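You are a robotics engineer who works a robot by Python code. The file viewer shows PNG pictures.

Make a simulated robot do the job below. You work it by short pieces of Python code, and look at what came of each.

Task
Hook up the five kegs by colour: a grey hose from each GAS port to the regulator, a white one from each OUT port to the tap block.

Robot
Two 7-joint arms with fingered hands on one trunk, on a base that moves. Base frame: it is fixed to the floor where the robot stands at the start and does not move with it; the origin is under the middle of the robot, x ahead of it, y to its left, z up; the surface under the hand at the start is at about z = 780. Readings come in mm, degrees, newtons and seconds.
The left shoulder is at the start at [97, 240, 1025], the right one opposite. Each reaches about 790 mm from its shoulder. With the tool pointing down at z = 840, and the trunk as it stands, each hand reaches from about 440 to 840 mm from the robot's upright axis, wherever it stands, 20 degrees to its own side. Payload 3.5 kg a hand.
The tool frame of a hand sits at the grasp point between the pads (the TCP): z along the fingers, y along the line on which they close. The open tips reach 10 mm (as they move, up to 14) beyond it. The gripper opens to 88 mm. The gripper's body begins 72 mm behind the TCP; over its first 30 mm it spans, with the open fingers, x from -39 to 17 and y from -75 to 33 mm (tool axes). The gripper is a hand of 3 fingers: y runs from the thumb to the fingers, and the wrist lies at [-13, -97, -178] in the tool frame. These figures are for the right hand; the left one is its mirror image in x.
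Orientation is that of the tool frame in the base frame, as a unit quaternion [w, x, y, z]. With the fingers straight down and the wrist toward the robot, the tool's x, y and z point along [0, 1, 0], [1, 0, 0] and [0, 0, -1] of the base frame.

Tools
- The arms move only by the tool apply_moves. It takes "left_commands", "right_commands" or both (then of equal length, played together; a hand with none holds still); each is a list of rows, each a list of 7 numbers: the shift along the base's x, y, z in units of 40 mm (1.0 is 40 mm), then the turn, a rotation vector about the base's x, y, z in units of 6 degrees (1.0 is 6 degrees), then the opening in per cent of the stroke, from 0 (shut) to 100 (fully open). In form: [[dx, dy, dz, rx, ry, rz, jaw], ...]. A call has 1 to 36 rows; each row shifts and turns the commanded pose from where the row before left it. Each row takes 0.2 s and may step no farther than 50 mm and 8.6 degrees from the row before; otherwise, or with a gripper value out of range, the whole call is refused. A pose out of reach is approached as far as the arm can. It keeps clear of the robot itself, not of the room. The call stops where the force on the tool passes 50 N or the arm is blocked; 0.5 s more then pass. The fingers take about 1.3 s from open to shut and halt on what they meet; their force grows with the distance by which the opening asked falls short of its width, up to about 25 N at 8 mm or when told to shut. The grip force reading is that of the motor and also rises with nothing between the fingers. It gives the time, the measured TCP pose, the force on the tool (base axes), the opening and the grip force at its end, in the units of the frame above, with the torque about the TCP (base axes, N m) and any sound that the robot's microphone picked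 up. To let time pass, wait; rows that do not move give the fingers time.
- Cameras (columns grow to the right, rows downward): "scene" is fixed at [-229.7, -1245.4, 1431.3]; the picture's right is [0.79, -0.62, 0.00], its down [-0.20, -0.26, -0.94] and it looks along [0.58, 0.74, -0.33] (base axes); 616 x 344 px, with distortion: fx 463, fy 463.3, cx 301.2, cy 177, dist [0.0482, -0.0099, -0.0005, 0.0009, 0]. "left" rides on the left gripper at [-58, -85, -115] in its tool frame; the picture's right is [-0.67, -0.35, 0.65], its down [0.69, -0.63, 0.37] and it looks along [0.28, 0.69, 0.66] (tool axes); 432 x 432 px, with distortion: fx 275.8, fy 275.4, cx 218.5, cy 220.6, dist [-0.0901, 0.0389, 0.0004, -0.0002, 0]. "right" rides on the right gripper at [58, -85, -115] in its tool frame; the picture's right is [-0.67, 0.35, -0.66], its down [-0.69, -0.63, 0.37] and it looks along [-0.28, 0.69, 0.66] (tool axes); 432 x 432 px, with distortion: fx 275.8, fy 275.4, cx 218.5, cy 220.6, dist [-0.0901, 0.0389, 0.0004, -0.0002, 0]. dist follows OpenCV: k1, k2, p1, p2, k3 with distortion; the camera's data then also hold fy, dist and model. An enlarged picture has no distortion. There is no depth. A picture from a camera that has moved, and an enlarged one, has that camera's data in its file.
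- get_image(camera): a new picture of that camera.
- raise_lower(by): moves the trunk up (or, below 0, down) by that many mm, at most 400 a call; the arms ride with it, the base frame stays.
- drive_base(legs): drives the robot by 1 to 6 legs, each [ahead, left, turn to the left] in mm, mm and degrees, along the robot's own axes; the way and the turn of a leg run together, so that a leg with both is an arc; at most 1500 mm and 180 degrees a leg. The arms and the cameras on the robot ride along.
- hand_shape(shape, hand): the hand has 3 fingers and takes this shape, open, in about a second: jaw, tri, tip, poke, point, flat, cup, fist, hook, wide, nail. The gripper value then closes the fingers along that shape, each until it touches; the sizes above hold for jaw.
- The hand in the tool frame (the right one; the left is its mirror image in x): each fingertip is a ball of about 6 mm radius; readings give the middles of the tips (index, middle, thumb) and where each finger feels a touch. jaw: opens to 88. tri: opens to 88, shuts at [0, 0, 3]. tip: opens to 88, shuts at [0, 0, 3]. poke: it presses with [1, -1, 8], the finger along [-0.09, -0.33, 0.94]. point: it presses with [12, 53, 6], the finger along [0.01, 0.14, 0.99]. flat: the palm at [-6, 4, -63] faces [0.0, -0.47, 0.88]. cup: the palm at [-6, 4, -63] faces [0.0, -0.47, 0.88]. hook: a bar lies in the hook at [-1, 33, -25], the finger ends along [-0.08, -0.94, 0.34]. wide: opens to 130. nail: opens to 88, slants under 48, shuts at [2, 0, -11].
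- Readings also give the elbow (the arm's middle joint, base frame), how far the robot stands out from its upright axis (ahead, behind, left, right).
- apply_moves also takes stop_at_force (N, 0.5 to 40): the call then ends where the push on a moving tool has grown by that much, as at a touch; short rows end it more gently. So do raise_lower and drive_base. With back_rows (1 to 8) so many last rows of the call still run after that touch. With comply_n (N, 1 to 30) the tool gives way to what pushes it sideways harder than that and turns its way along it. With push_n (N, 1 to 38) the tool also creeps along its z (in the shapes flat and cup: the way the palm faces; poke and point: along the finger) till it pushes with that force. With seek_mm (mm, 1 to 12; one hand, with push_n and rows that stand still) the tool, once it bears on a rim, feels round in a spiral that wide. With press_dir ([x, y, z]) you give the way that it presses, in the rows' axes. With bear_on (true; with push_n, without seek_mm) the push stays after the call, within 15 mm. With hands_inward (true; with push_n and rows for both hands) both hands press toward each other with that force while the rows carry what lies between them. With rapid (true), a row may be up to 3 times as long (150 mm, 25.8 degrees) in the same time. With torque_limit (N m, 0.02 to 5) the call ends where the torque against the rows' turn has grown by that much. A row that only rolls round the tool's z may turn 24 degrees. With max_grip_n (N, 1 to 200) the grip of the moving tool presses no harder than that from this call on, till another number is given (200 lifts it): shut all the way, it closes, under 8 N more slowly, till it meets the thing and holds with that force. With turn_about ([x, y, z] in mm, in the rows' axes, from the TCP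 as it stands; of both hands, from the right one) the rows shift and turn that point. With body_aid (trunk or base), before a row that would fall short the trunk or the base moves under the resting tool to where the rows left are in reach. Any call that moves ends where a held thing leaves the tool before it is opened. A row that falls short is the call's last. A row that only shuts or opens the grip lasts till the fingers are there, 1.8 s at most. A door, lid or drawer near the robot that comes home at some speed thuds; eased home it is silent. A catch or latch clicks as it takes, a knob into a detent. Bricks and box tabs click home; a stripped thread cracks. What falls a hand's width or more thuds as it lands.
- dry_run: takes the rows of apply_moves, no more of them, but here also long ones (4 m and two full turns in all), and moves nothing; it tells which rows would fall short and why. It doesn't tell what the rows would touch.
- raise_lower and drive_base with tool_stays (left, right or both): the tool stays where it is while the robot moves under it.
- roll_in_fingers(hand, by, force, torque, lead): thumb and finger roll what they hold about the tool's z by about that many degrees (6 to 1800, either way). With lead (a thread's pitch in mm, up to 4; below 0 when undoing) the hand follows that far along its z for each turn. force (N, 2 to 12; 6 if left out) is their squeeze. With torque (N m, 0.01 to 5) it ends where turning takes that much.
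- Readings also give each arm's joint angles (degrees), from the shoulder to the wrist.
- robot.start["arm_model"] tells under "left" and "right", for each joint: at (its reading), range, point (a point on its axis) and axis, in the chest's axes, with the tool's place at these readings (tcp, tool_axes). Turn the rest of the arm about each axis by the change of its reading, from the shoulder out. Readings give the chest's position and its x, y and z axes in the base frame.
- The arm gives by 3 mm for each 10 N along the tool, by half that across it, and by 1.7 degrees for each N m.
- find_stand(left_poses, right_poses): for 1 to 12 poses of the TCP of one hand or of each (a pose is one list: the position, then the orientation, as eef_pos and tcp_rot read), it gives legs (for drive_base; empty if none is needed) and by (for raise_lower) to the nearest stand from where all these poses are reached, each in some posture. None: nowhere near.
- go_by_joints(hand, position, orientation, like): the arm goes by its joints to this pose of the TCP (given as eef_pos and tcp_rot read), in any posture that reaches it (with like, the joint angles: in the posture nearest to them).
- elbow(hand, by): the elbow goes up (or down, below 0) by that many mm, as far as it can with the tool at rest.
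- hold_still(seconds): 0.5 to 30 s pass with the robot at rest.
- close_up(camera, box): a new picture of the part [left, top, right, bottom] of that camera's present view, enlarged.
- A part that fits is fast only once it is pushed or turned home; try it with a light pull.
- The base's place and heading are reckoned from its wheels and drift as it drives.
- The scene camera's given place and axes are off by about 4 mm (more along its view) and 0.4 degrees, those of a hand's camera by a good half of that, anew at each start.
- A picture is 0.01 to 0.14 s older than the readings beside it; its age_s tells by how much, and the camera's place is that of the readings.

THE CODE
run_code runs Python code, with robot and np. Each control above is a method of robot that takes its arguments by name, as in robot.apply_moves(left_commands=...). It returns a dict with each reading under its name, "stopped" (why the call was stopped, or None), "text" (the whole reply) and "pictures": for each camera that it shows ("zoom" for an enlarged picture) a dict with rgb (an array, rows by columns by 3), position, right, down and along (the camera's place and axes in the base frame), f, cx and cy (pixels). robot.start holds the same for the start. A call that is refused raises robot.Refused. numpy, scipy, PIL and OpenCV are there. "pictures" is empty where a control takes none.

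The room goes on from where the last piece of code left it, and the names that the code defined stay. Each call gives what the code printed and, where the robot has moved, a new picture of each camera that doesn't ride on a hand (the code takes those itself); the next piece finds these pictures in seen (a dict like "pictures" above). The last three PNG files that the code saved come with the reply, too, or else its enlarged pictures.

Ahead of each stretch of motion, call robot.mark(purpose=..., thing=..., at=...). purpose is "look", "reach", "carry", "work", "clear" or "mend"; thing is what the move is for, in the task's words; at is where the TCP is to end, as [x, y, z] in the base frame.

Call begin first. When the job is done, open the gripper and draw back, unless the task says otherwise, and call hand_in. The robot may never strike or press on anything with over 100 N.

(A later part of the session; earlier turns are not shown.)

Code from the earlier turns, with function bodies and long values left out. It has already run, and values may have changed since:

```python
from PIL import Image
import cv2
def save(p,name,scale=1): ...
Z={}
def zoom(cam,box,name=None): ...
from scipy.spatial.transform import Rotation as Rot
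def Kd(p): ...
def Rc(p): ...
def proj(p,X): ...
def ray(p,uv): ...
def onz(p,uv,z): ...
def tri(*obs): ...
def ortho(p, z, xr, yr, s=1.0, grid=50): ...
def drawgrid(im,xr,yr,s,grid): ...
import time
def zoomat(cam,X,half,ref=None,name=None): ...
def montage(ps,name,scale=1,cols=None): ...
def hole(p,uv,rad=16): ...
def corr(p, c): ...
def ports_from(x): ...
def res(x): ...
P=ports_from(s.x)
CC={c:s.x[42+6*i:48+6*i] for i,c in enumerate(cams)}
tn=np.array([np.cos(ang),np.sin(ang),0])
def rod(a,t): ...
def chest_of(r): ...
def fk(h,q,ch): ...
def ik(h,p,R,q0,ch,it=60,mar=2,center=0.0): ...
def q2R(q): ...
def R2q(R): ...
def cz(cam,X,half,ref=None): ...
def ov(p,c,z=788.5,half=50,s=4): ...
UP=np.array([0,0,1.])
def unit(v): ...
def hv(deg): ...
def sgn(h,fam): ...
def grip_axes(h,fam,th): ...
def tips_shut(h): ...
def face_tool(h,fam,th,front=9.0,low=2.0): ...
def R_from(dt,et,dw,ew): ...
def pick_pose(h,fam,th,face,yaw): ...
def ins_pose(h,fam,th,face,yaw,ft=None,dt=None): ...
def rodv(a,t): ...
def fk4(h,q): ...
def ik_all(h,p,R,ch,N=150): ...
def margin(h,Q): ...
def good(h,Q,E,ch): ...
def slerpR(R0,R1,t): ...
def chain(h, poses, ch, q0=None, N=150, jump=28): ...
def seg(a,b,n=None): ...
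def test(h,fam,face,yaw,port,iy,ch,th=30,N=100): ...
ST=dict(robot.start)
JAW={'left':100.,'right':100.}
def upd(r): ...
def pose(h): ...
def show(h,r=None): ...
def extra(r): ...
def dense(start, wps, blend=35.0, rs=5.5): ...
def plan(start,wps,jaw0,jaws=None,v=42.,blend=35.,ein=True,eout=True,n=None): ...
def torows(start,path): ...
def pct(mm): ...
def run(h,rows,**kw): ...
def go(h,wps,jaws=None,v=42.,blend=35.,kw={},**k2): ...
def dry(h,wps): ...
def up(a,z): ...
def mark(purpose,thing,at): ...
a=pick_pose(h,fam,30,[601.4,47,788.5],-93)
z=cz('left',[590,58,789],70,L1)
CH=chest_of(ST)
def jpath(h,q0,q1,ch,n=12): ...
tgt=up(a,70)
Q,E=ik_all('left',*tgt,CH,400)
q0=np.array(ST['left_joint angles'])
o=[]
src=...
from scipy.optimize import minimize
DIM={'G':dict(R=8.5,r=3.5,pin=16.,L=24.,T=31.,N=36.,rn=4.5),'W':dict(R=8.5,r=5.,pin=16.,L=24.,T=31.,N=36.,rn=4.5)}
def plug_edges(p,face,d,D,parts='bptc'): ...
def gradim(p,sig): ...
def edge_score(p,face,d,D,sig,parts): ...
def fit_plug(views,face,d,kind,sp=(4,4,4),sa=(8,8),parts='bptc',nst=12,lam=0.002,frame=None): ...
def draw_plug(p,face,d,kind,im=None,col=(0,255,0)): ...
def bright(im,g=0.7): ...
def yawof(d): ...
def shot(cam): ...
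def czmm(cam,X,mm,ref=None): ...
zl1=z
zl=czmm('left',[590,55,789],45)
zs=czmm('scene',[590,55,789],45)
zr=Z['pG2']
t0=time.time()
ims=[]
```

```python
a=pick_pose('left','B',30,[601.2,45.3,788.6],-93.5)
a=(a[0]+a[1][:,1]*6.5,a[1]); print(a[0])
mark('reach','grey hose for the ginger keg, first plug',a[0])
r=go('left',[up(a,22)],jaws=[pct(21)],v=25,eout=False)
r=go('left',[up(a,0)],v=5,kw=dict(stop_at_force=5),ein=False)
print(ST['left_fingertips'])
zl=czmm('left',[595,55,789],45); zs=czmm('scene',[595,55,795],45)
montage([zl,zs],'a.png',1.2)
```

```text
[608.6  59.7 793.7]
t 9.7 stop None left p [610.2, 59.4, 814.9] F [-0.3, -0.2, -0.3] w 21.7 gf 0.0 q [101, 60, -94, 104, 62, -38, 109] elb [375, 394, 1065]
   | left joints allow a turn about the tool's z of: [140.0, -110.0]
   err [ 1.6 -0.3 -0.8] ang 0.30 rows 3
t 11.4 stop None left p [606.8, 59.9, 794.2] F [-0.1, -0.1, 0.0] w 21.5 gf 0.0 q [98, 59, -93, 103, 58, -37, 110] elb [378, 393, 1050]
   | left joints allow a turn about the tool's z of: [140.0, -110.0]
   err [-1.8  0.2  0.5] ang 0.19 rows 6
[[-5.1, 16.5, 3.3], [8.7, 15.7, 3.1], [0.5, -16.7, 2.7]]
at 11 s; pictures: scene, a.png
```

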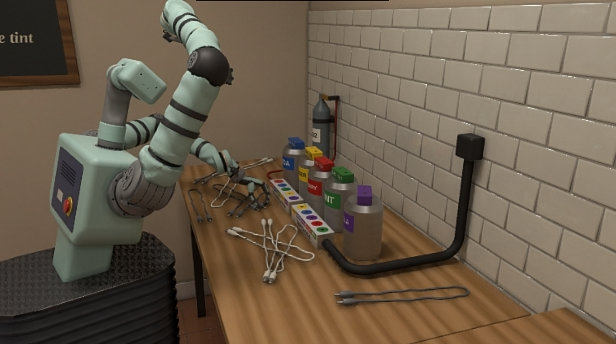

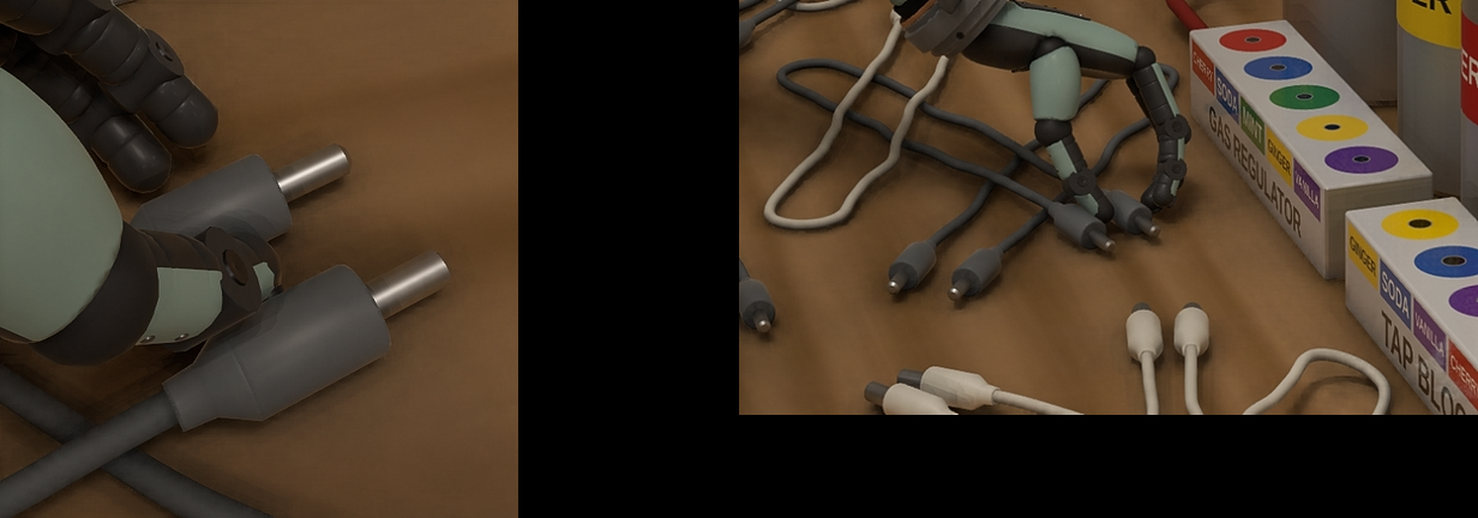

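```python
src=r'''
CMD={'left':None,'right':None}
def cpose(h):
    p,R=pose(h)
    if CMD[h] is not None and np.linalg.norm(CMD[h][0]-p)<4 and np.degrees(Rot.from_matrix(CMD[h][1]@R.T).magnitude())<2: return CMD[h]
    return p,R
def go(h,wps,jaws=None,v=42.,blend=35.,kw={},check=True,**k2):
    s=cpose(h); path=plan(s,wps,JAW[h],jaws,v,blend,**k2); rows=torows(s,path)
    if check and len(rows)>3:
        t=robot.dry_run(**{h+'_commands':rows[:36]})['text']
        if 'every row is in reach' not in t: print('DRY:',t); raise RuntimeError('dry run failed')
    r=run(h,rows,**kw); p,R=pose(h)
    CMD[h]=None if (r['stopped'] or 'out of reach' in r['text'] or 'push_n' in kw) else (np.array(wps[-1][0],float),wps[-1][1])
    print('   err',(p-wps[-1][0]).round(1),'ang %.2f'%np.degrees(Rot.from_matrix(R@wps[-1][1].T).magnitude()),'rows',len(path)); return r
def extra(r):
    for l in r['text'].split('\n'):
        k=l.split(':')[0]
        if (k not in robot.start or k=='stopped') and 'joints allow a turn' not in l: print('   |',l)
def grip(h,j,n=1,**kw): return run(h,[[0,0,0,0,0,0,float(j)]]*n,**kw)
'''
open('/workdir/mot2.py','w').write(src); exec(src)
r=grip('left',0); print(ST['left_fingertips'])
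zl0=czmm('left',pose('left')[0],45)
mark('carry','grey hose for the ginger keg, first plug',P['Rginger']+[0,0,15])
r=go('left',[up(pose('left'),60)],v=20); print(ST['left_fingertips'])
zl=czmm('left',pose('left')[0],45); zs=czmm('scene',[595,150,830],130)
montage([zl0,zl,zs],'a.png',1.0)
```

```text
t 12.6 stop None left p [608.4, 60.7, 797.0] F [0.4, 1.7, 6.9] w 8.2 gf 24.9 q [98, 59, -93, 103, 58, -37, 110] elb [373, 393, 1053]
   | left_mean force: [0.14, 0.25, 0.65]
   | left_touch: [[-4.1, 6.9, 8.5], [10.5, 6.7, 3.7], [0.3, -4.5, 3.8]]
   | right_mean force: [0.29, 0.05, 0.05]
[[-5.5, 7.2, 2.4], [10.2, 11.1, 3.0], [-0.6, -8.0, 2.4]]
t 14.1 stop stopped in row 4 (left hand): the held thing left the tool; the commanded pose is now the measured one left p [608.0, 59.2, 819.9] F [-0.5, 0.4, -0.2] w 0.0 gf 24.8 q [101, 60, -93, 104, 63, -38, 108] elb [370, 395, 1069]
   | stopped in row 4 (left hand): the held thing left the tool; the commanded pose is now the measured one
   err [ -0.4  -1.5 -37.1] ang 0.25 rows 5
[[-5.0, 4.0, 3.5], [8.7, 4.4, 3.2], [1.2, -3.4, 2.4]]
at 14 s; pictures: scene, a.png
```

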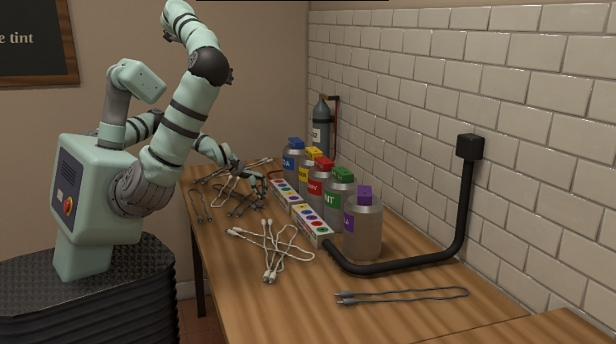

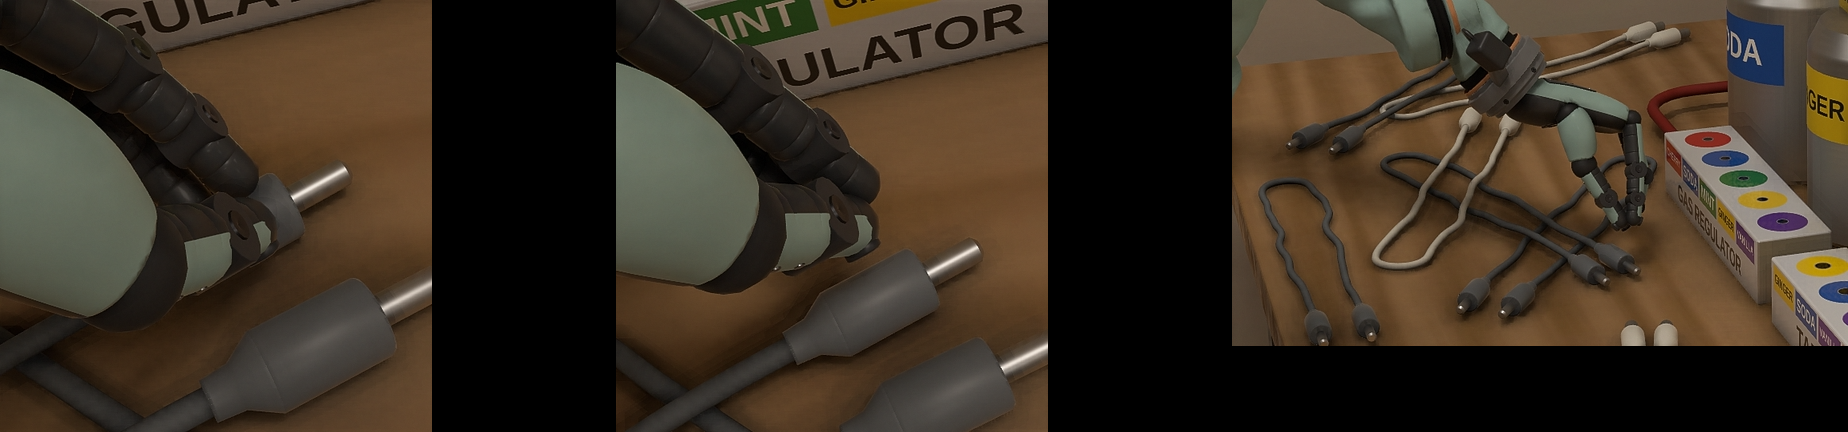

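```python
src=r'''
DIM={'G':dict(R=8.35,r=3.45,pin=15.7,L=24.,T=31.,N=36.,rn=4.5),'W':dict(R=8.35,r=4.9,pin=15.7,L=24.,T=31.,N=36.,rn=4.5)}
def cr3(a,b): return np.array([a[1]*b[2]-a[2]*b[1],a[2]*b[0]-a[0]*b[2],a[0]*b[1]-a[1]*b[0]])
_LS={}
def ls(a,b,n):
    k=(a,b,n)
    if k not in _LS: _LS[k]=np.linspace(a,b,n)
    return _LS[k]
def plug_edges(p,face,d,D,parts='bptc'):
    o=np.asarray(p['position'],float); w=o-face; al=w@d; wp=w-al*d; rho=np.sqrt(wp@wp); u=wp/rho; v=cr3(d,u)
    X=[];T=[]
    def line(s0,r0,s1,r1,n,m=0.12):
        k=(r1-r0)/(s1-s0); c=(r0+k*(al-s0))/rho
        if abs(c)>=1: return
        t=ls(m,1-m,n); s=s0+(s1-s0)*t; r=r0+(r1-r0)*t; sn=np.sqrt(1-c*c)
        for sg in (1,-1):
            X.append(np.array([s,r*c,r*sn*sg])); T.append(np.array([1+0*s,k*c+0*s,k*sn*sg+0*s]))
    def arc(s,r,a0,a1,n):
        a=np.radians(ls(a0,a1,n)); X.append(np.array([s+0*a,r*np.cos(a),r*np.sin(a)])); T.append(np.array([0*a,-np.sin(a),np.cos(a)]))
    front=al>0; slope=abs(al)/rho
    if 'b' in parts: line(-D['L'],D['R'],0,D['R'],12,0.06)
    if 'f' in parts: line(-8,D['R'],0,D['R'],5,0.1)
    if 'p' in parts:
        s0=0.5 if front else min((D['R']*0.9)*slope,D['pin']-3)
        line(s0,D['r'],D['pin']-1,D['r'],7)
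        arc(D['pin']-0.3,D['r']-0.5,*((115,245) if al>D['pin'] else (-65,65)),7)
    if 't' in parts:
        line(-D['T'],D['rn'],-D['L'],D['R'],3,0.25); line(-D['N'],D['rn'],-D['T'],D['rn'],2,0.25)
    if 'c' in parts:
        if front: arc(0,D['R'],-75,75,8); arc(0,D['R'],100,125,2); arc(0,D['R'],235,260,2)
        else: arc(0,D['R'],-75,75,12)
    B=np.array([d,u,v]); return face+np.hstack(X).T@B,np.hstack(T).T@B
def pj(p,X):
    if 'dist' in p: return proj(p,X)
    if '_R' not in p: p['_R']=Rc(p).T; p['_c']=np.array([p['cx'],p['cy']])
    c=(X-p['position'])@p['_R']; return c[:,:2]/c[:,2:3]*p['f']+p['_c']
def edge_score(p,face,d,D,sig,parts):
    X,T=plug_edges(p,face,d,D,parts); n=len(X); U=pj(p,np.vstack([X,X+T*0.5])); uv=U[:n]; t=U[n:]-uv; t/=np.sqrt((t*t).sum(1))[:,None]+1e-9
    gx,gy=gradim(p,sig); m=uv.astype(np.float32)[:,None]
    a=cv2.remap(gx,m,None,cv2.INTER_LINEAR)[:,0]; b=cv2.remap(gy,m,None,cv2.INTER_LINEAR)[:,0]
    gn=np.sqrt(((-a*t[:,1:2]+b*t[:,0:1])**2).sum(1)); gt=np.sqrt(((a*t[:,0:1]+b*t[:,1:2])**2).sum(1))
    return np.sqrt(np.maximum(gn-0.7*gt,0)+0.003).mean()
def corr(p,c):
    R=Rc(p); q={k:v for k,v in p.items() if k not in ('_R','_c')}; q['position']=np.asarray(p['position'])+R.T@c[:3]
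    q['raw']=p.get('raw',(np.array(p['position']),R))
    R2=(R.T@Rot.from_rotvec(np.radians(c[3:6])).as_matrix()).T
    q['right'],q['down'],q['along']=R2; return q
'''
open('/workdir/fit2.py','w').write(src); exec(src)
t0=time.time()
zl=czmm('left',[595,52,789],45); zs=czmm('scene',[595,52,789],45); zr=czmm('right',[595,52,789],45)
F=[fit_plug([zl,zs],f0,hv(y0),'G',sp=(5,3,1.5),sa=(6,3)) for f0,y0 in (([605,45,788.5],-93),([574,43,788.5],-90))]
for fc,dd,sc in F: print(fc,round(yawof(dd),1),dd[2].round(3),sc.round(3))
print(time.time()-t0)
montage([draw_plug(p,*F[1][:2],'G',draw_plug(p,*F[0][:2],'G')) for p in (zl,zr,zs)],'a.png',1)
for fam in 'AB':
  for th in (15,20):
    for dy in (0,20):
        v,path=test('left',fam,F[0][0],yawof(F[0][1]),'Rginger',-18.6+dy,CH,th=th)
        if path is not None: print(fam,th,dy,round(v),path[0].round(),path[-1].round())
```

```text
[601.6  46.3 788.2] -89.5 -0.057 0.425
[574.   44.  787.9] -93.0 -0.018 0.402
11.203943967819214
B 15 0 30 [ 111.   51. -106.  103.   64.  -52.  120.  396.  346. 1098.] [ 109.   45. -117.   86.  -70.  -31.  110.  408.  322. 1076.]
B 15 20 30 [ 111.   51. -106.  103.   64.  -52.  120.  396.  346. 1098.] [ 110.   41. -114.   94.  -12.  -46.   69.  414.  300. 1078.]
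B 20 0 30 [ 112.   53. -109.  104.   58.  -44.  124.  392.  352. 1104.] [ 110.   46. -116.   85.  -75.  -25.  115.  407.  322. 1084.]
B 20 20 30 [ 112.   53. -109.  104.   58.  -44.  124.  392.  352. 1104.] [ 112.   42. -114.   93.   -8.  -40.   66.  412.  302. 1086.]
at 14 s; pictures: a.png
```

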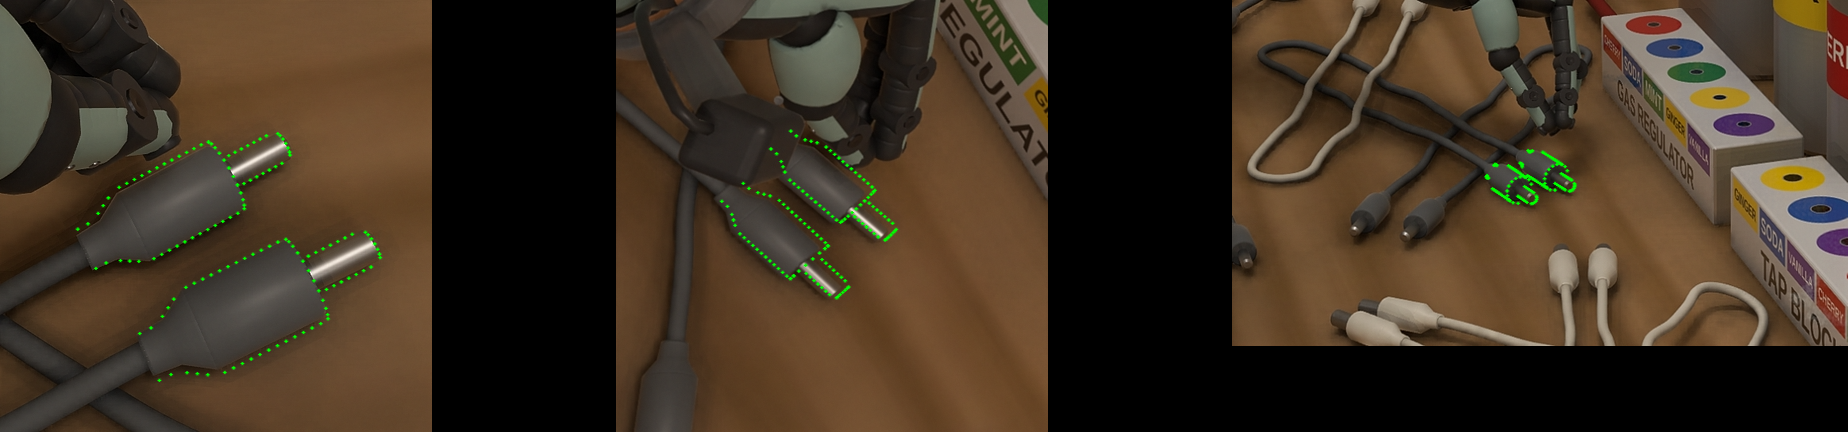

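```python
TH=18
a=pick_pose('left','B',TH,[601.6,46.3,788.2],-90.5)
a=(a[0]+a[1][:,1]*2.7,a[1]); print(a[0])
mark('mend','grey hose for the ginger keg, first plug',a[0])
r=go('left',[up(a,17)],jaws=[pct(22)],v=25,n=3)
r=go('left',[up(a,-4)],v=4,kw=dict(stop_at_force=3),ein=False,eout=False)
print(ST['left_fingertips'])
zl=czmm('left',[595,55,789],45); zs=czmm('scene',[595,55,795],45)
montage([zl,zs],'a.png',1.2)
```

```text
[604.4  61.  791.8]
t 15.8 stop None left p [603.9, 61.2, 808.5] F [-0.5, -0.5, 0.2] w 20.4 gf 0.0 q [105, 55, -96, 105, 66, -54, 114] elb [387, 369, 1081]
   err [-0.5  0.2 -0.3] ang 0.28 rows 3
t 17.6 stop stopped in row 6 (left hand): the force on the tool changed by as much as was asked; the commanded pose now lies on the row's line, as far along as the tool got left p [604.6, 60.4, 793.5] F [0.4, 0.9, 1.2] w 20.9 gf 0.1 q [103, 54, -96, 104, 64, -54, 114] elb [390, 368, 1068]
   | left_touch: [-, [13.4, 16.3, 10.2], -]
   | stopped in row 6 (left hand): the force on the tool changed by as much as was asked; the commanded pose now lies on the row's line, as far along as the tool got
   err [ 0.2 -0.6  5.7] ang 0.28 rows 6
[[-5.0, 17.0, 3.1], [8.5, 16.1, 2.8], [0.1, -16.9, 2.8]]
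at 18 s; pictures: scene, a.png
```

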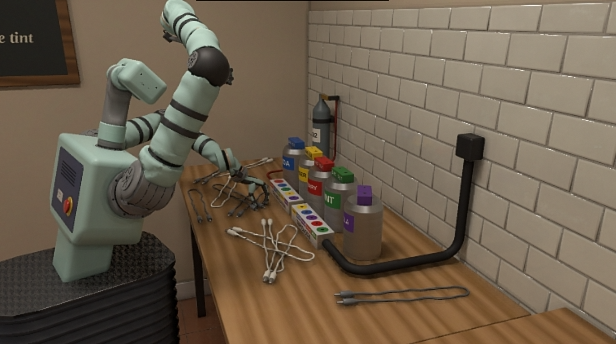

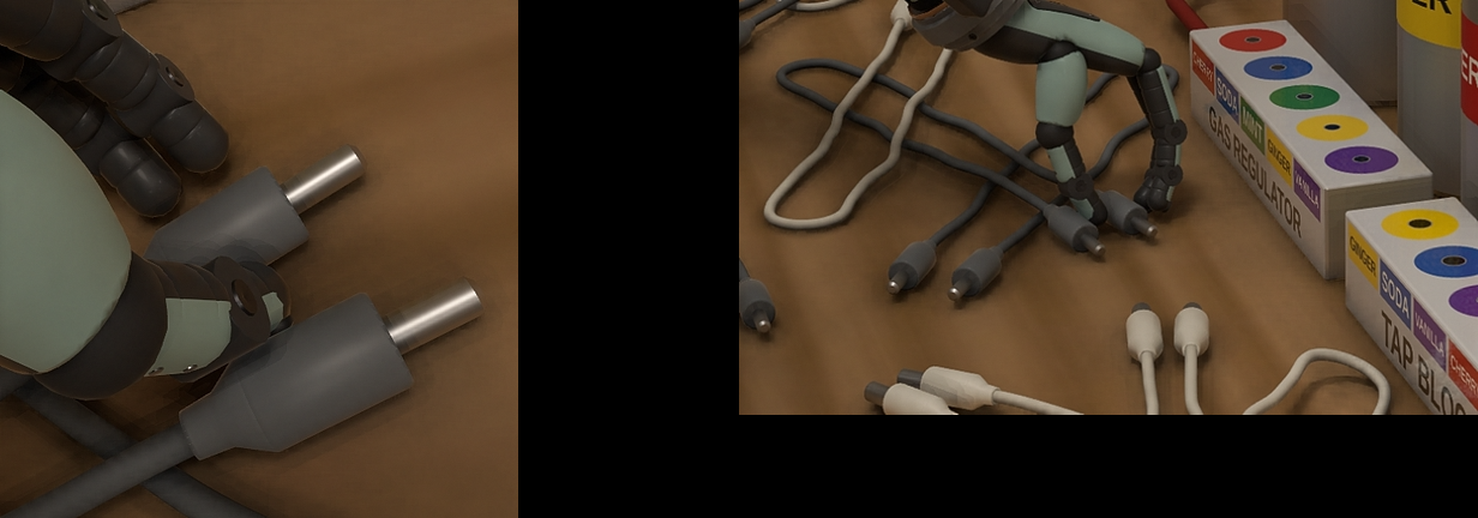

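```python
r=grip('left',0,max_grip_n=6,push_n=4,press_dir=[0,0,-1]); print(ST['left_fingertips']); CMD['left']=None
zl=czmm('left',[595,55,789],45); zs=czmm('scene',[595,55,795],45)
montage([zl,zs],'a.png',1.2)
```

```text
t 19.1 stop None left p [604.5, 60.3, 793.2] F [0.5, -0.7, 3.4] w 10.2 gf 6.2 q [103, 54, -96, 104, 63, -54, 114] elb [390, 368, 1068]
   | left_touch: [[-5.2, 6.1, 5.6], [10.4, 8.1, 6.6], [1.1, -8.0, 3.6]]
[[-5.8, 9.9, 2.4], [9.0, 11.2, 3.7], [-0.3, -11.8, 3.7]]
at 19 s; pictures: scene, a.png
```

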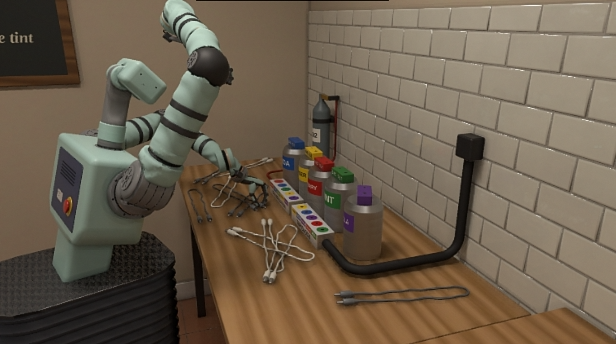

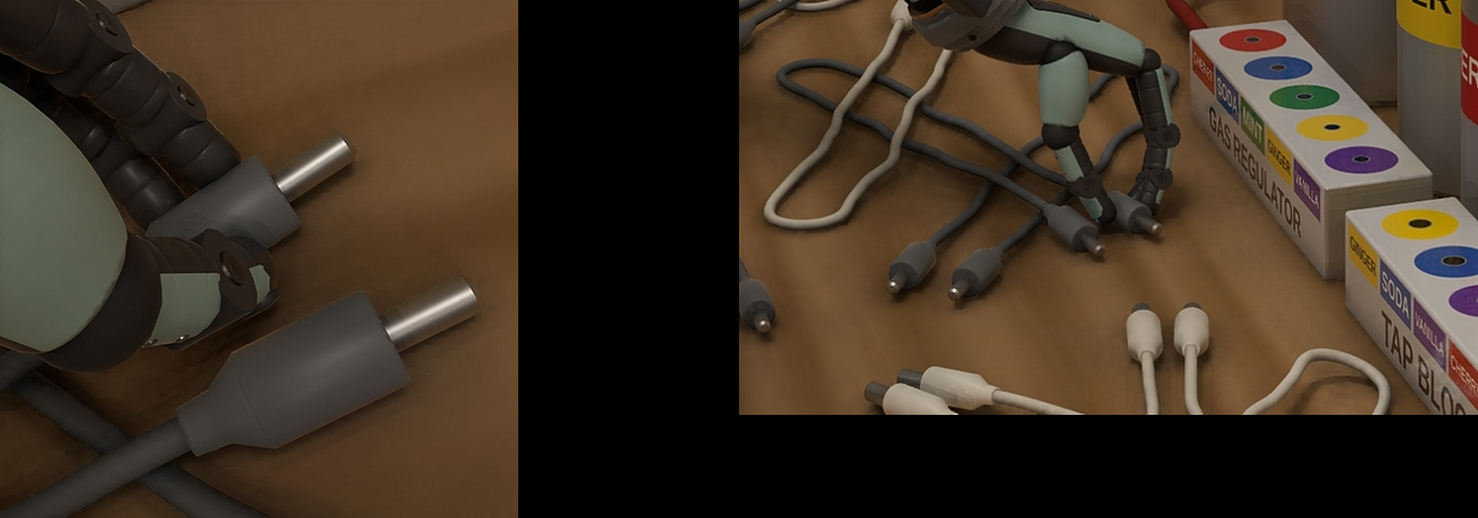

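```python
mark('carry','grey hose for the ginger keg, first plug',P['Rginger']+[0,0,15])
r=go('left',[up(pose('left'),70)],v=20,kw=dict(max_grip_n=12)); print(ST['left_fingertips'])
zl=czmm('left',pose('left')[0],45); zs=czmm('scene',[595,150,830],130)
montage([zl,zs],'a.png',1.2)
```

```text
t 20.8 stop None left p [603.7, 60.7, 861.8] F [-0.2, 0.6, -1.5] w 9.8 gf 11.9 q [111, 58, -93, 106, 76, -58, 110] elb [380, 375, 1109]
   | left_touch: [[-4.6, 6.9, 3.3], [9.1, 7.6, 3.4], [1.8, -7.6, 4.1]]
   err [-0.8  0.4 -1.4] ang 0.11 rows 6
[[-4.7, 9.9, 3.2], [9.7, 10.9, 3.9], [0.2, -10.7, 1.2]]
at 21 s; pictures: scene, a.png
```

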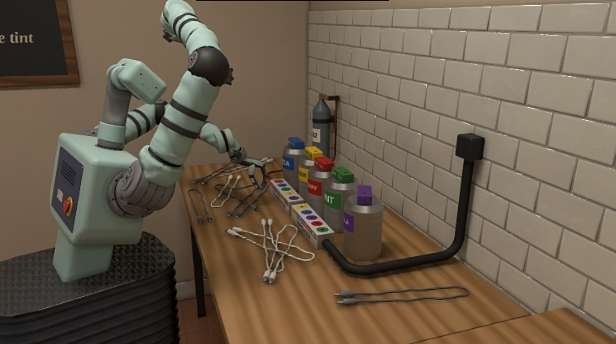

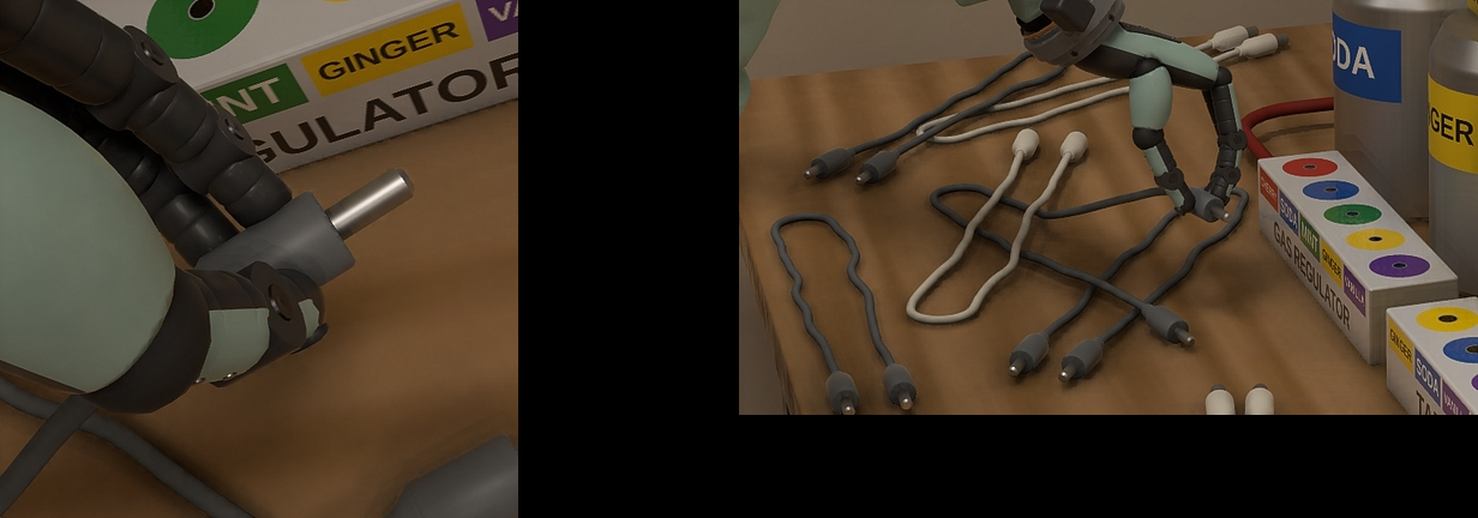

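```python
def inhand(h,views,kind,ft,dt,sp=(3,2,3),sa=(8,8)):
    p,R=pose(h); fc,dd,sc=fit_plug(views,p+R@ft,R@dt,kind,sp=sp,sa=sa,frame=R)
    return R.T@(fc-p),R.T@dd,sc,fc,dd
p,R=pose('left'); ft=face_tool('left','B',TH,low=0); dt=grip_axes('left','B',TH)[0]; print(ft,dt.round(3).tolist())
zl=czmm('left',p+R@ft,35); zs=czmm('scene',p+R@ft,35); zr=czmm('right',p+R@ft,35); zl['parts']='fpc'
for vs in ([zl],[zl,zs],[zl,zs,zr]):
    f1,d1,sc,fc,dd=inhand('left',vs,'G',ft,dt); print(f1,d1.round(3).tolist(),'tip',f1+d1*15.7,sc)
montage([draw_plug(q,fc,dd,'G') for q in (zl,zr,zs)],'a.png',1)
cp=p+R@np.array([-58,-85,-115.]); c1=czmm('scene',cp,70); c2=czmm('right',cp,70)
def dots(q,X,im=None,col=(255,0,0),r=3):
    im=np.ascontiguousarray(q['rgb']).astype(np.uint8).copy() if im is None else im
    for u,v in proj(q,np.array(X,float).reshape(-1,3)): cv2.circle(im,(int(u*16),int(v*16)),int(r*16),col,-1,cv2.LINE_AA,4)
    return im
d_=R@dt
montage([bright(dots(q,[cp,cp+d_*20,cp+d_*30])) for q in (c1,c2)],'b.png',1.2)
```

```text
[-12.2   0.    9.9] [-0.951, 0.0, 0.309]
[-9.1  4.5 14.2] [-0.942, 0.036, 0.333] tip [-23.9   5.   19.5] 0.4348849679936005
[-10.6   1.6   9.6] [-0.931, 0.031, 0.364] tip [-25.2   2.1  15.3] 0.3521912334964598
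[-11.    1.2   9.4] [-0.94, 0.016, 0.34] tip [-25.8   1.5  14.7] 0.2884061684587699
at 21 s; pictures: a.png, b.png
```

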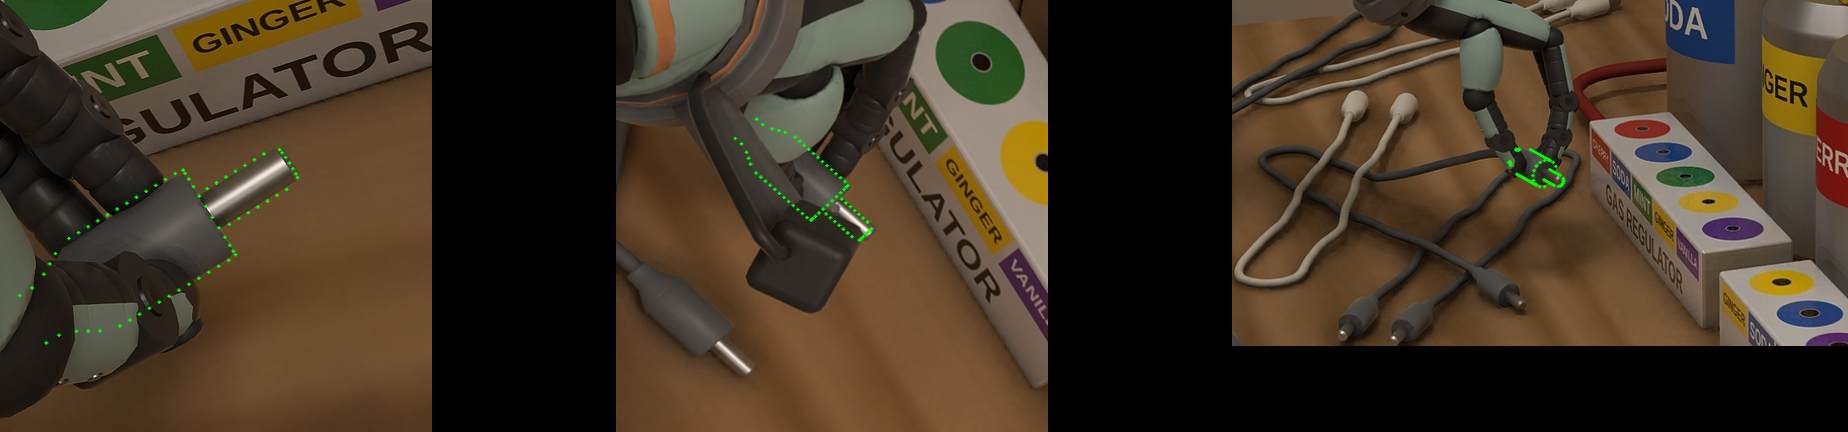

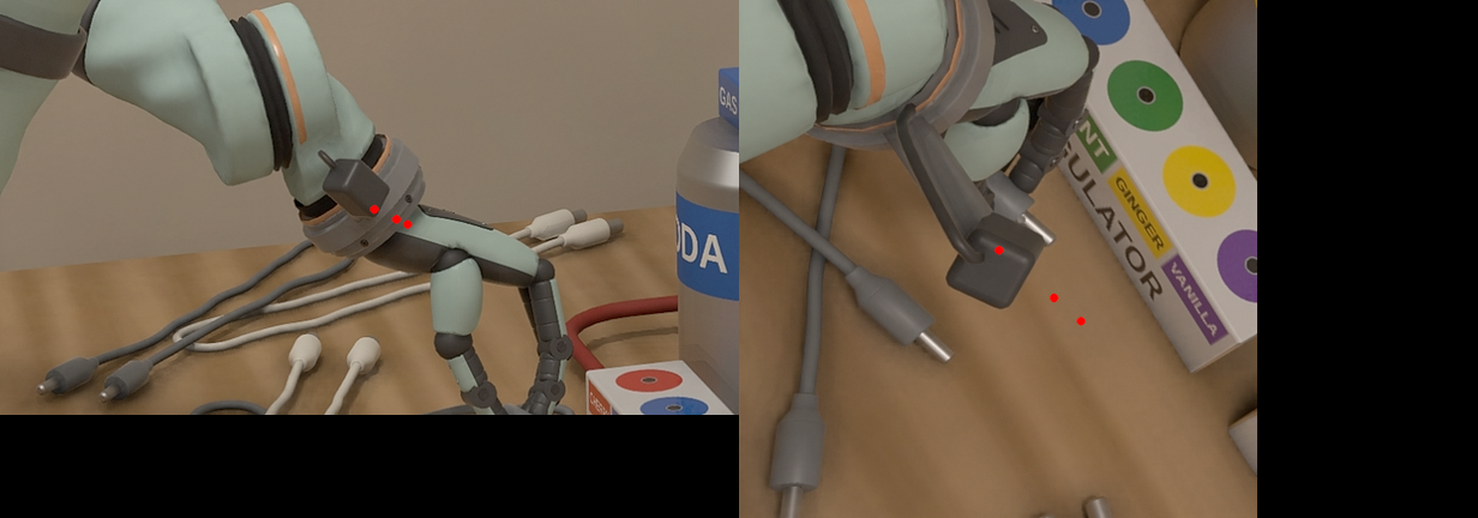

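```python
FT,DT=f1,d1
IY=-8
b=ins_pose('left','B',TH,P['Rginger']+[0,0,15.7+10],IY,FT,DT); print(b[0])
s=cpose('left'); mid=(b[0]*0.8+s[0]*0.2+[0,0,25],slerpR(s[1],b[1],0.85))
r=go('left',[mid,b]); print(ST['left_fingertips'])
tipw=b[0]+b[1]@(FT+DT*15.7)
L=shot('left'); zl=czmm('left',tipw,35,L); zs=czmm('scene',tipw,35); zr=czmm('right',tipw,35); zl['parts']='fpc'; zr['parts']='fpc'; zs['parts']='fpc'
f1,d1,sc,fc,dd=inhand('left',[zl,zs],'G',FT,DT); print(f1,d1.round(3).tolist(),'tip',fc+dd*15.7,dd.round(3).tolist(),sc,P['Rginger'])
montage([dots(q,P['Rginger'],draw_plug(q,fc,dd,'G'),r=1.5) for q in (zl,zr,zs)],'a.png',1)
montage([L,czmm('scene',[650,100,880],200)],'b.png',1.2)
```

```text
[687.9   6.  870.1]
t 24.2 stop stopped in row 15 (left hand): the held thing left the tool; the commanded pose is now the measured one left p [660.9, 22.7, 887.5] F [0.1, 0.4, 0.4] w 0.1 gf 8.3 q [112, 53, -101, 104, 20, -41, 64] elb [389, 349, 1102]
   | stopped in row 15 (left hand): the held thing left the tool; the commanded pose is now the measured one
   err [-27.   16.7  17.4] ang 34.32 rows 19
[[-5.4, 5.1, 3.8], [8.4, 3.7, 3.2], [-0.5, -5.5, 2.2]]
[-3.3 -2.  12.6] [-0.809, -0.281, 0.517] tip [665.8  23.4 861. ] [-0.146, -0.025, -0.989] 0.3309736341910509 [692.7   4.3 830.8]
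at 24 s; pictures: scene, a.png, b.png
```

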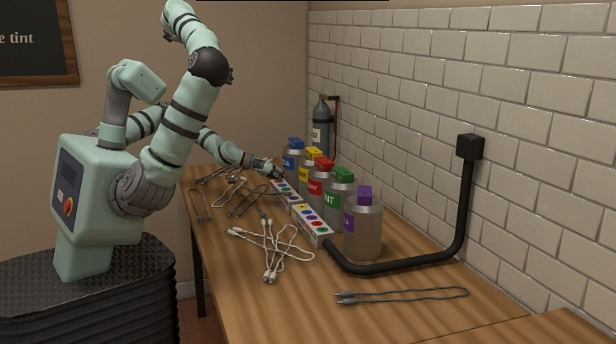

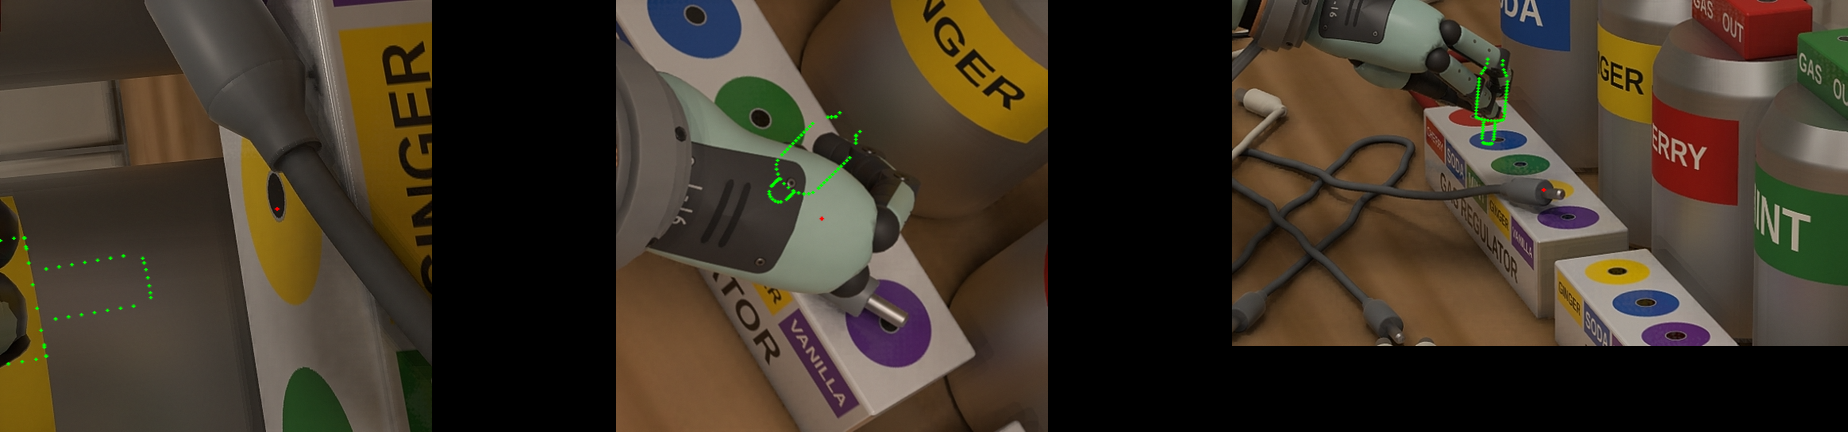

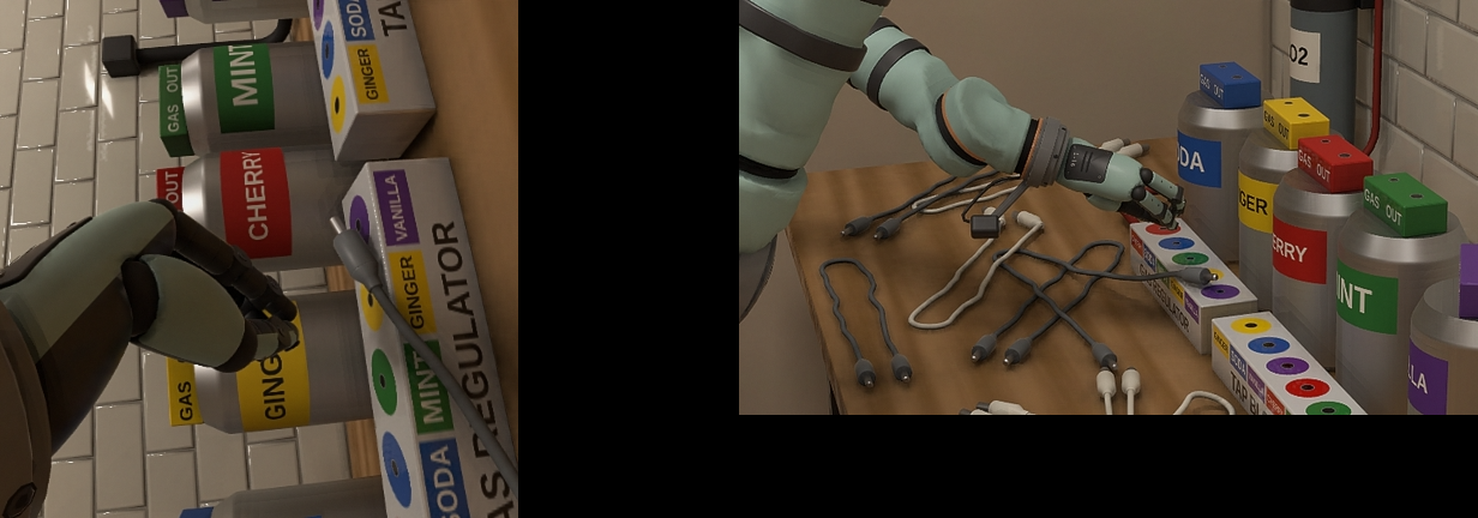

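```python
zl=czmm('left',[672,-5,842],40); zs=czmm('scene',[672,-5,842],40); zr=czmm('right',[672,-5,842],40)
montage([zl,zr,zs],'a.png',1)
R1=corr(shot('right'),CC['right']); S1=corr(robot.close_up(camera='scene',box=[180,150,320,235])['pictures']['zoom'],CC['scene'])
save(S1,'b.png',1.6)
Image.fromarray(ortho(S1,785,(350,800),(-50,550),1.6)).save('c.png')
```

```text
at 24 s; pictures: a.png, b.png, c.png
```

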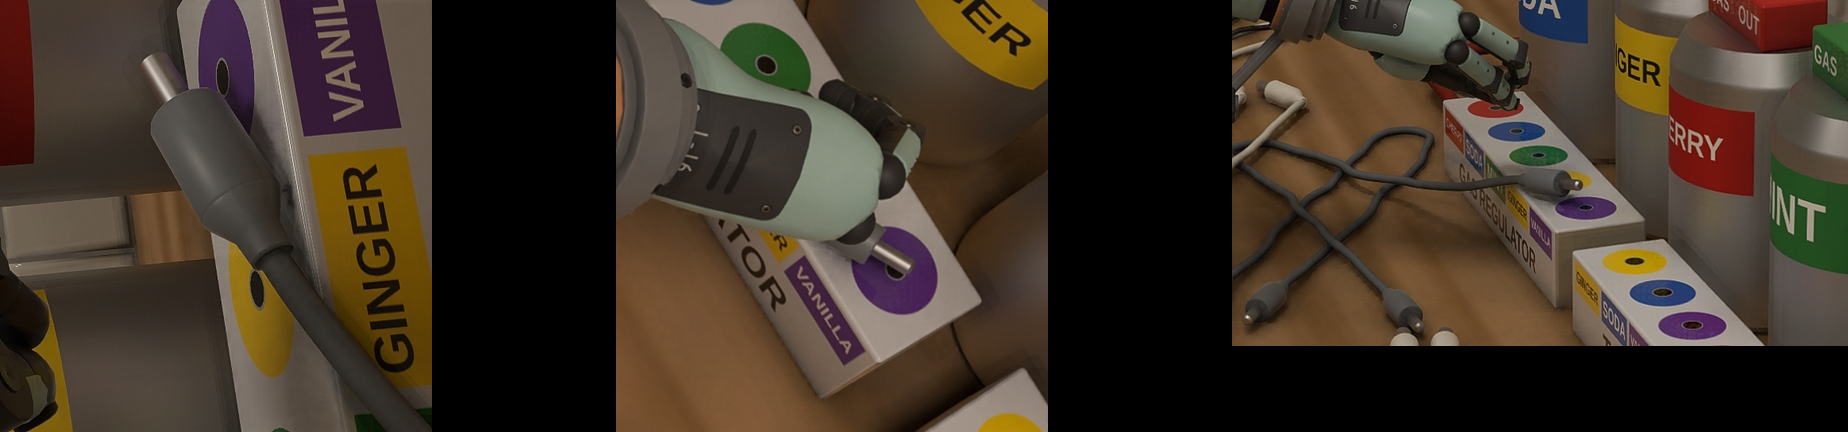

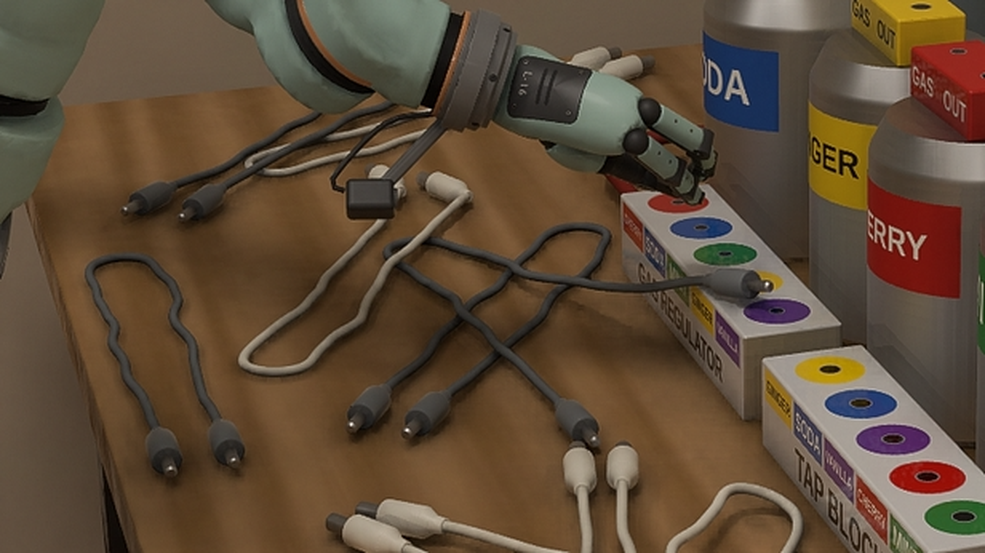

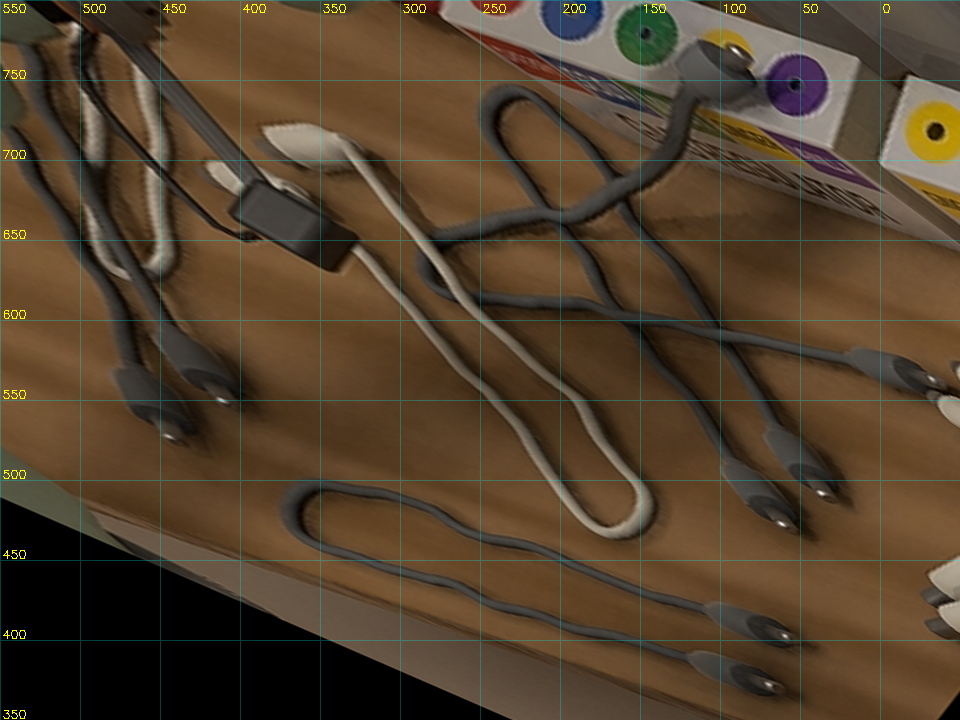

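```python
X1,e=tri((zl,(175,110)),(zs,(330,184))); X2,e2=tri((zl,(275,255)),(zs,(290,180))); print(X1,e,X2,e2)
zr['parts']='p'
fc,dd,sc=fit_plug([zl,zs,zr],X1,X1-X2,'G',sp=(3,3,3),sa=(8,8)); print(fc,dd.round(3).tolist(),yawof(dd),sc,'n',fc@tn,(fc-24*dd)@tn,(fc-24*dd))
PA=(fc,dd)
montage([draw_plug(q,fc,dd,'G') for q in (zl,zr,zs)],'a.png',1)
montage([czmm('scene',[690,350,789],60),czmm('right',[690,350,789],80),czmm('right',[570,-20,789],60)],'b.png',1)
```

```text
[669.1 -28.8 844.8] [0.7, 0.7] [665.7   7.1 836. ] [0.4, 0.4]
[671.6 -28.5 842.8] [0.075, -0.966, 0.246] -85.54615155014963 0.3885468413971727 n 645.5657496624499 636.4569568718969 [669.7  -5.3 836.9]
at 24 s; pictures: a.png, b.png
```

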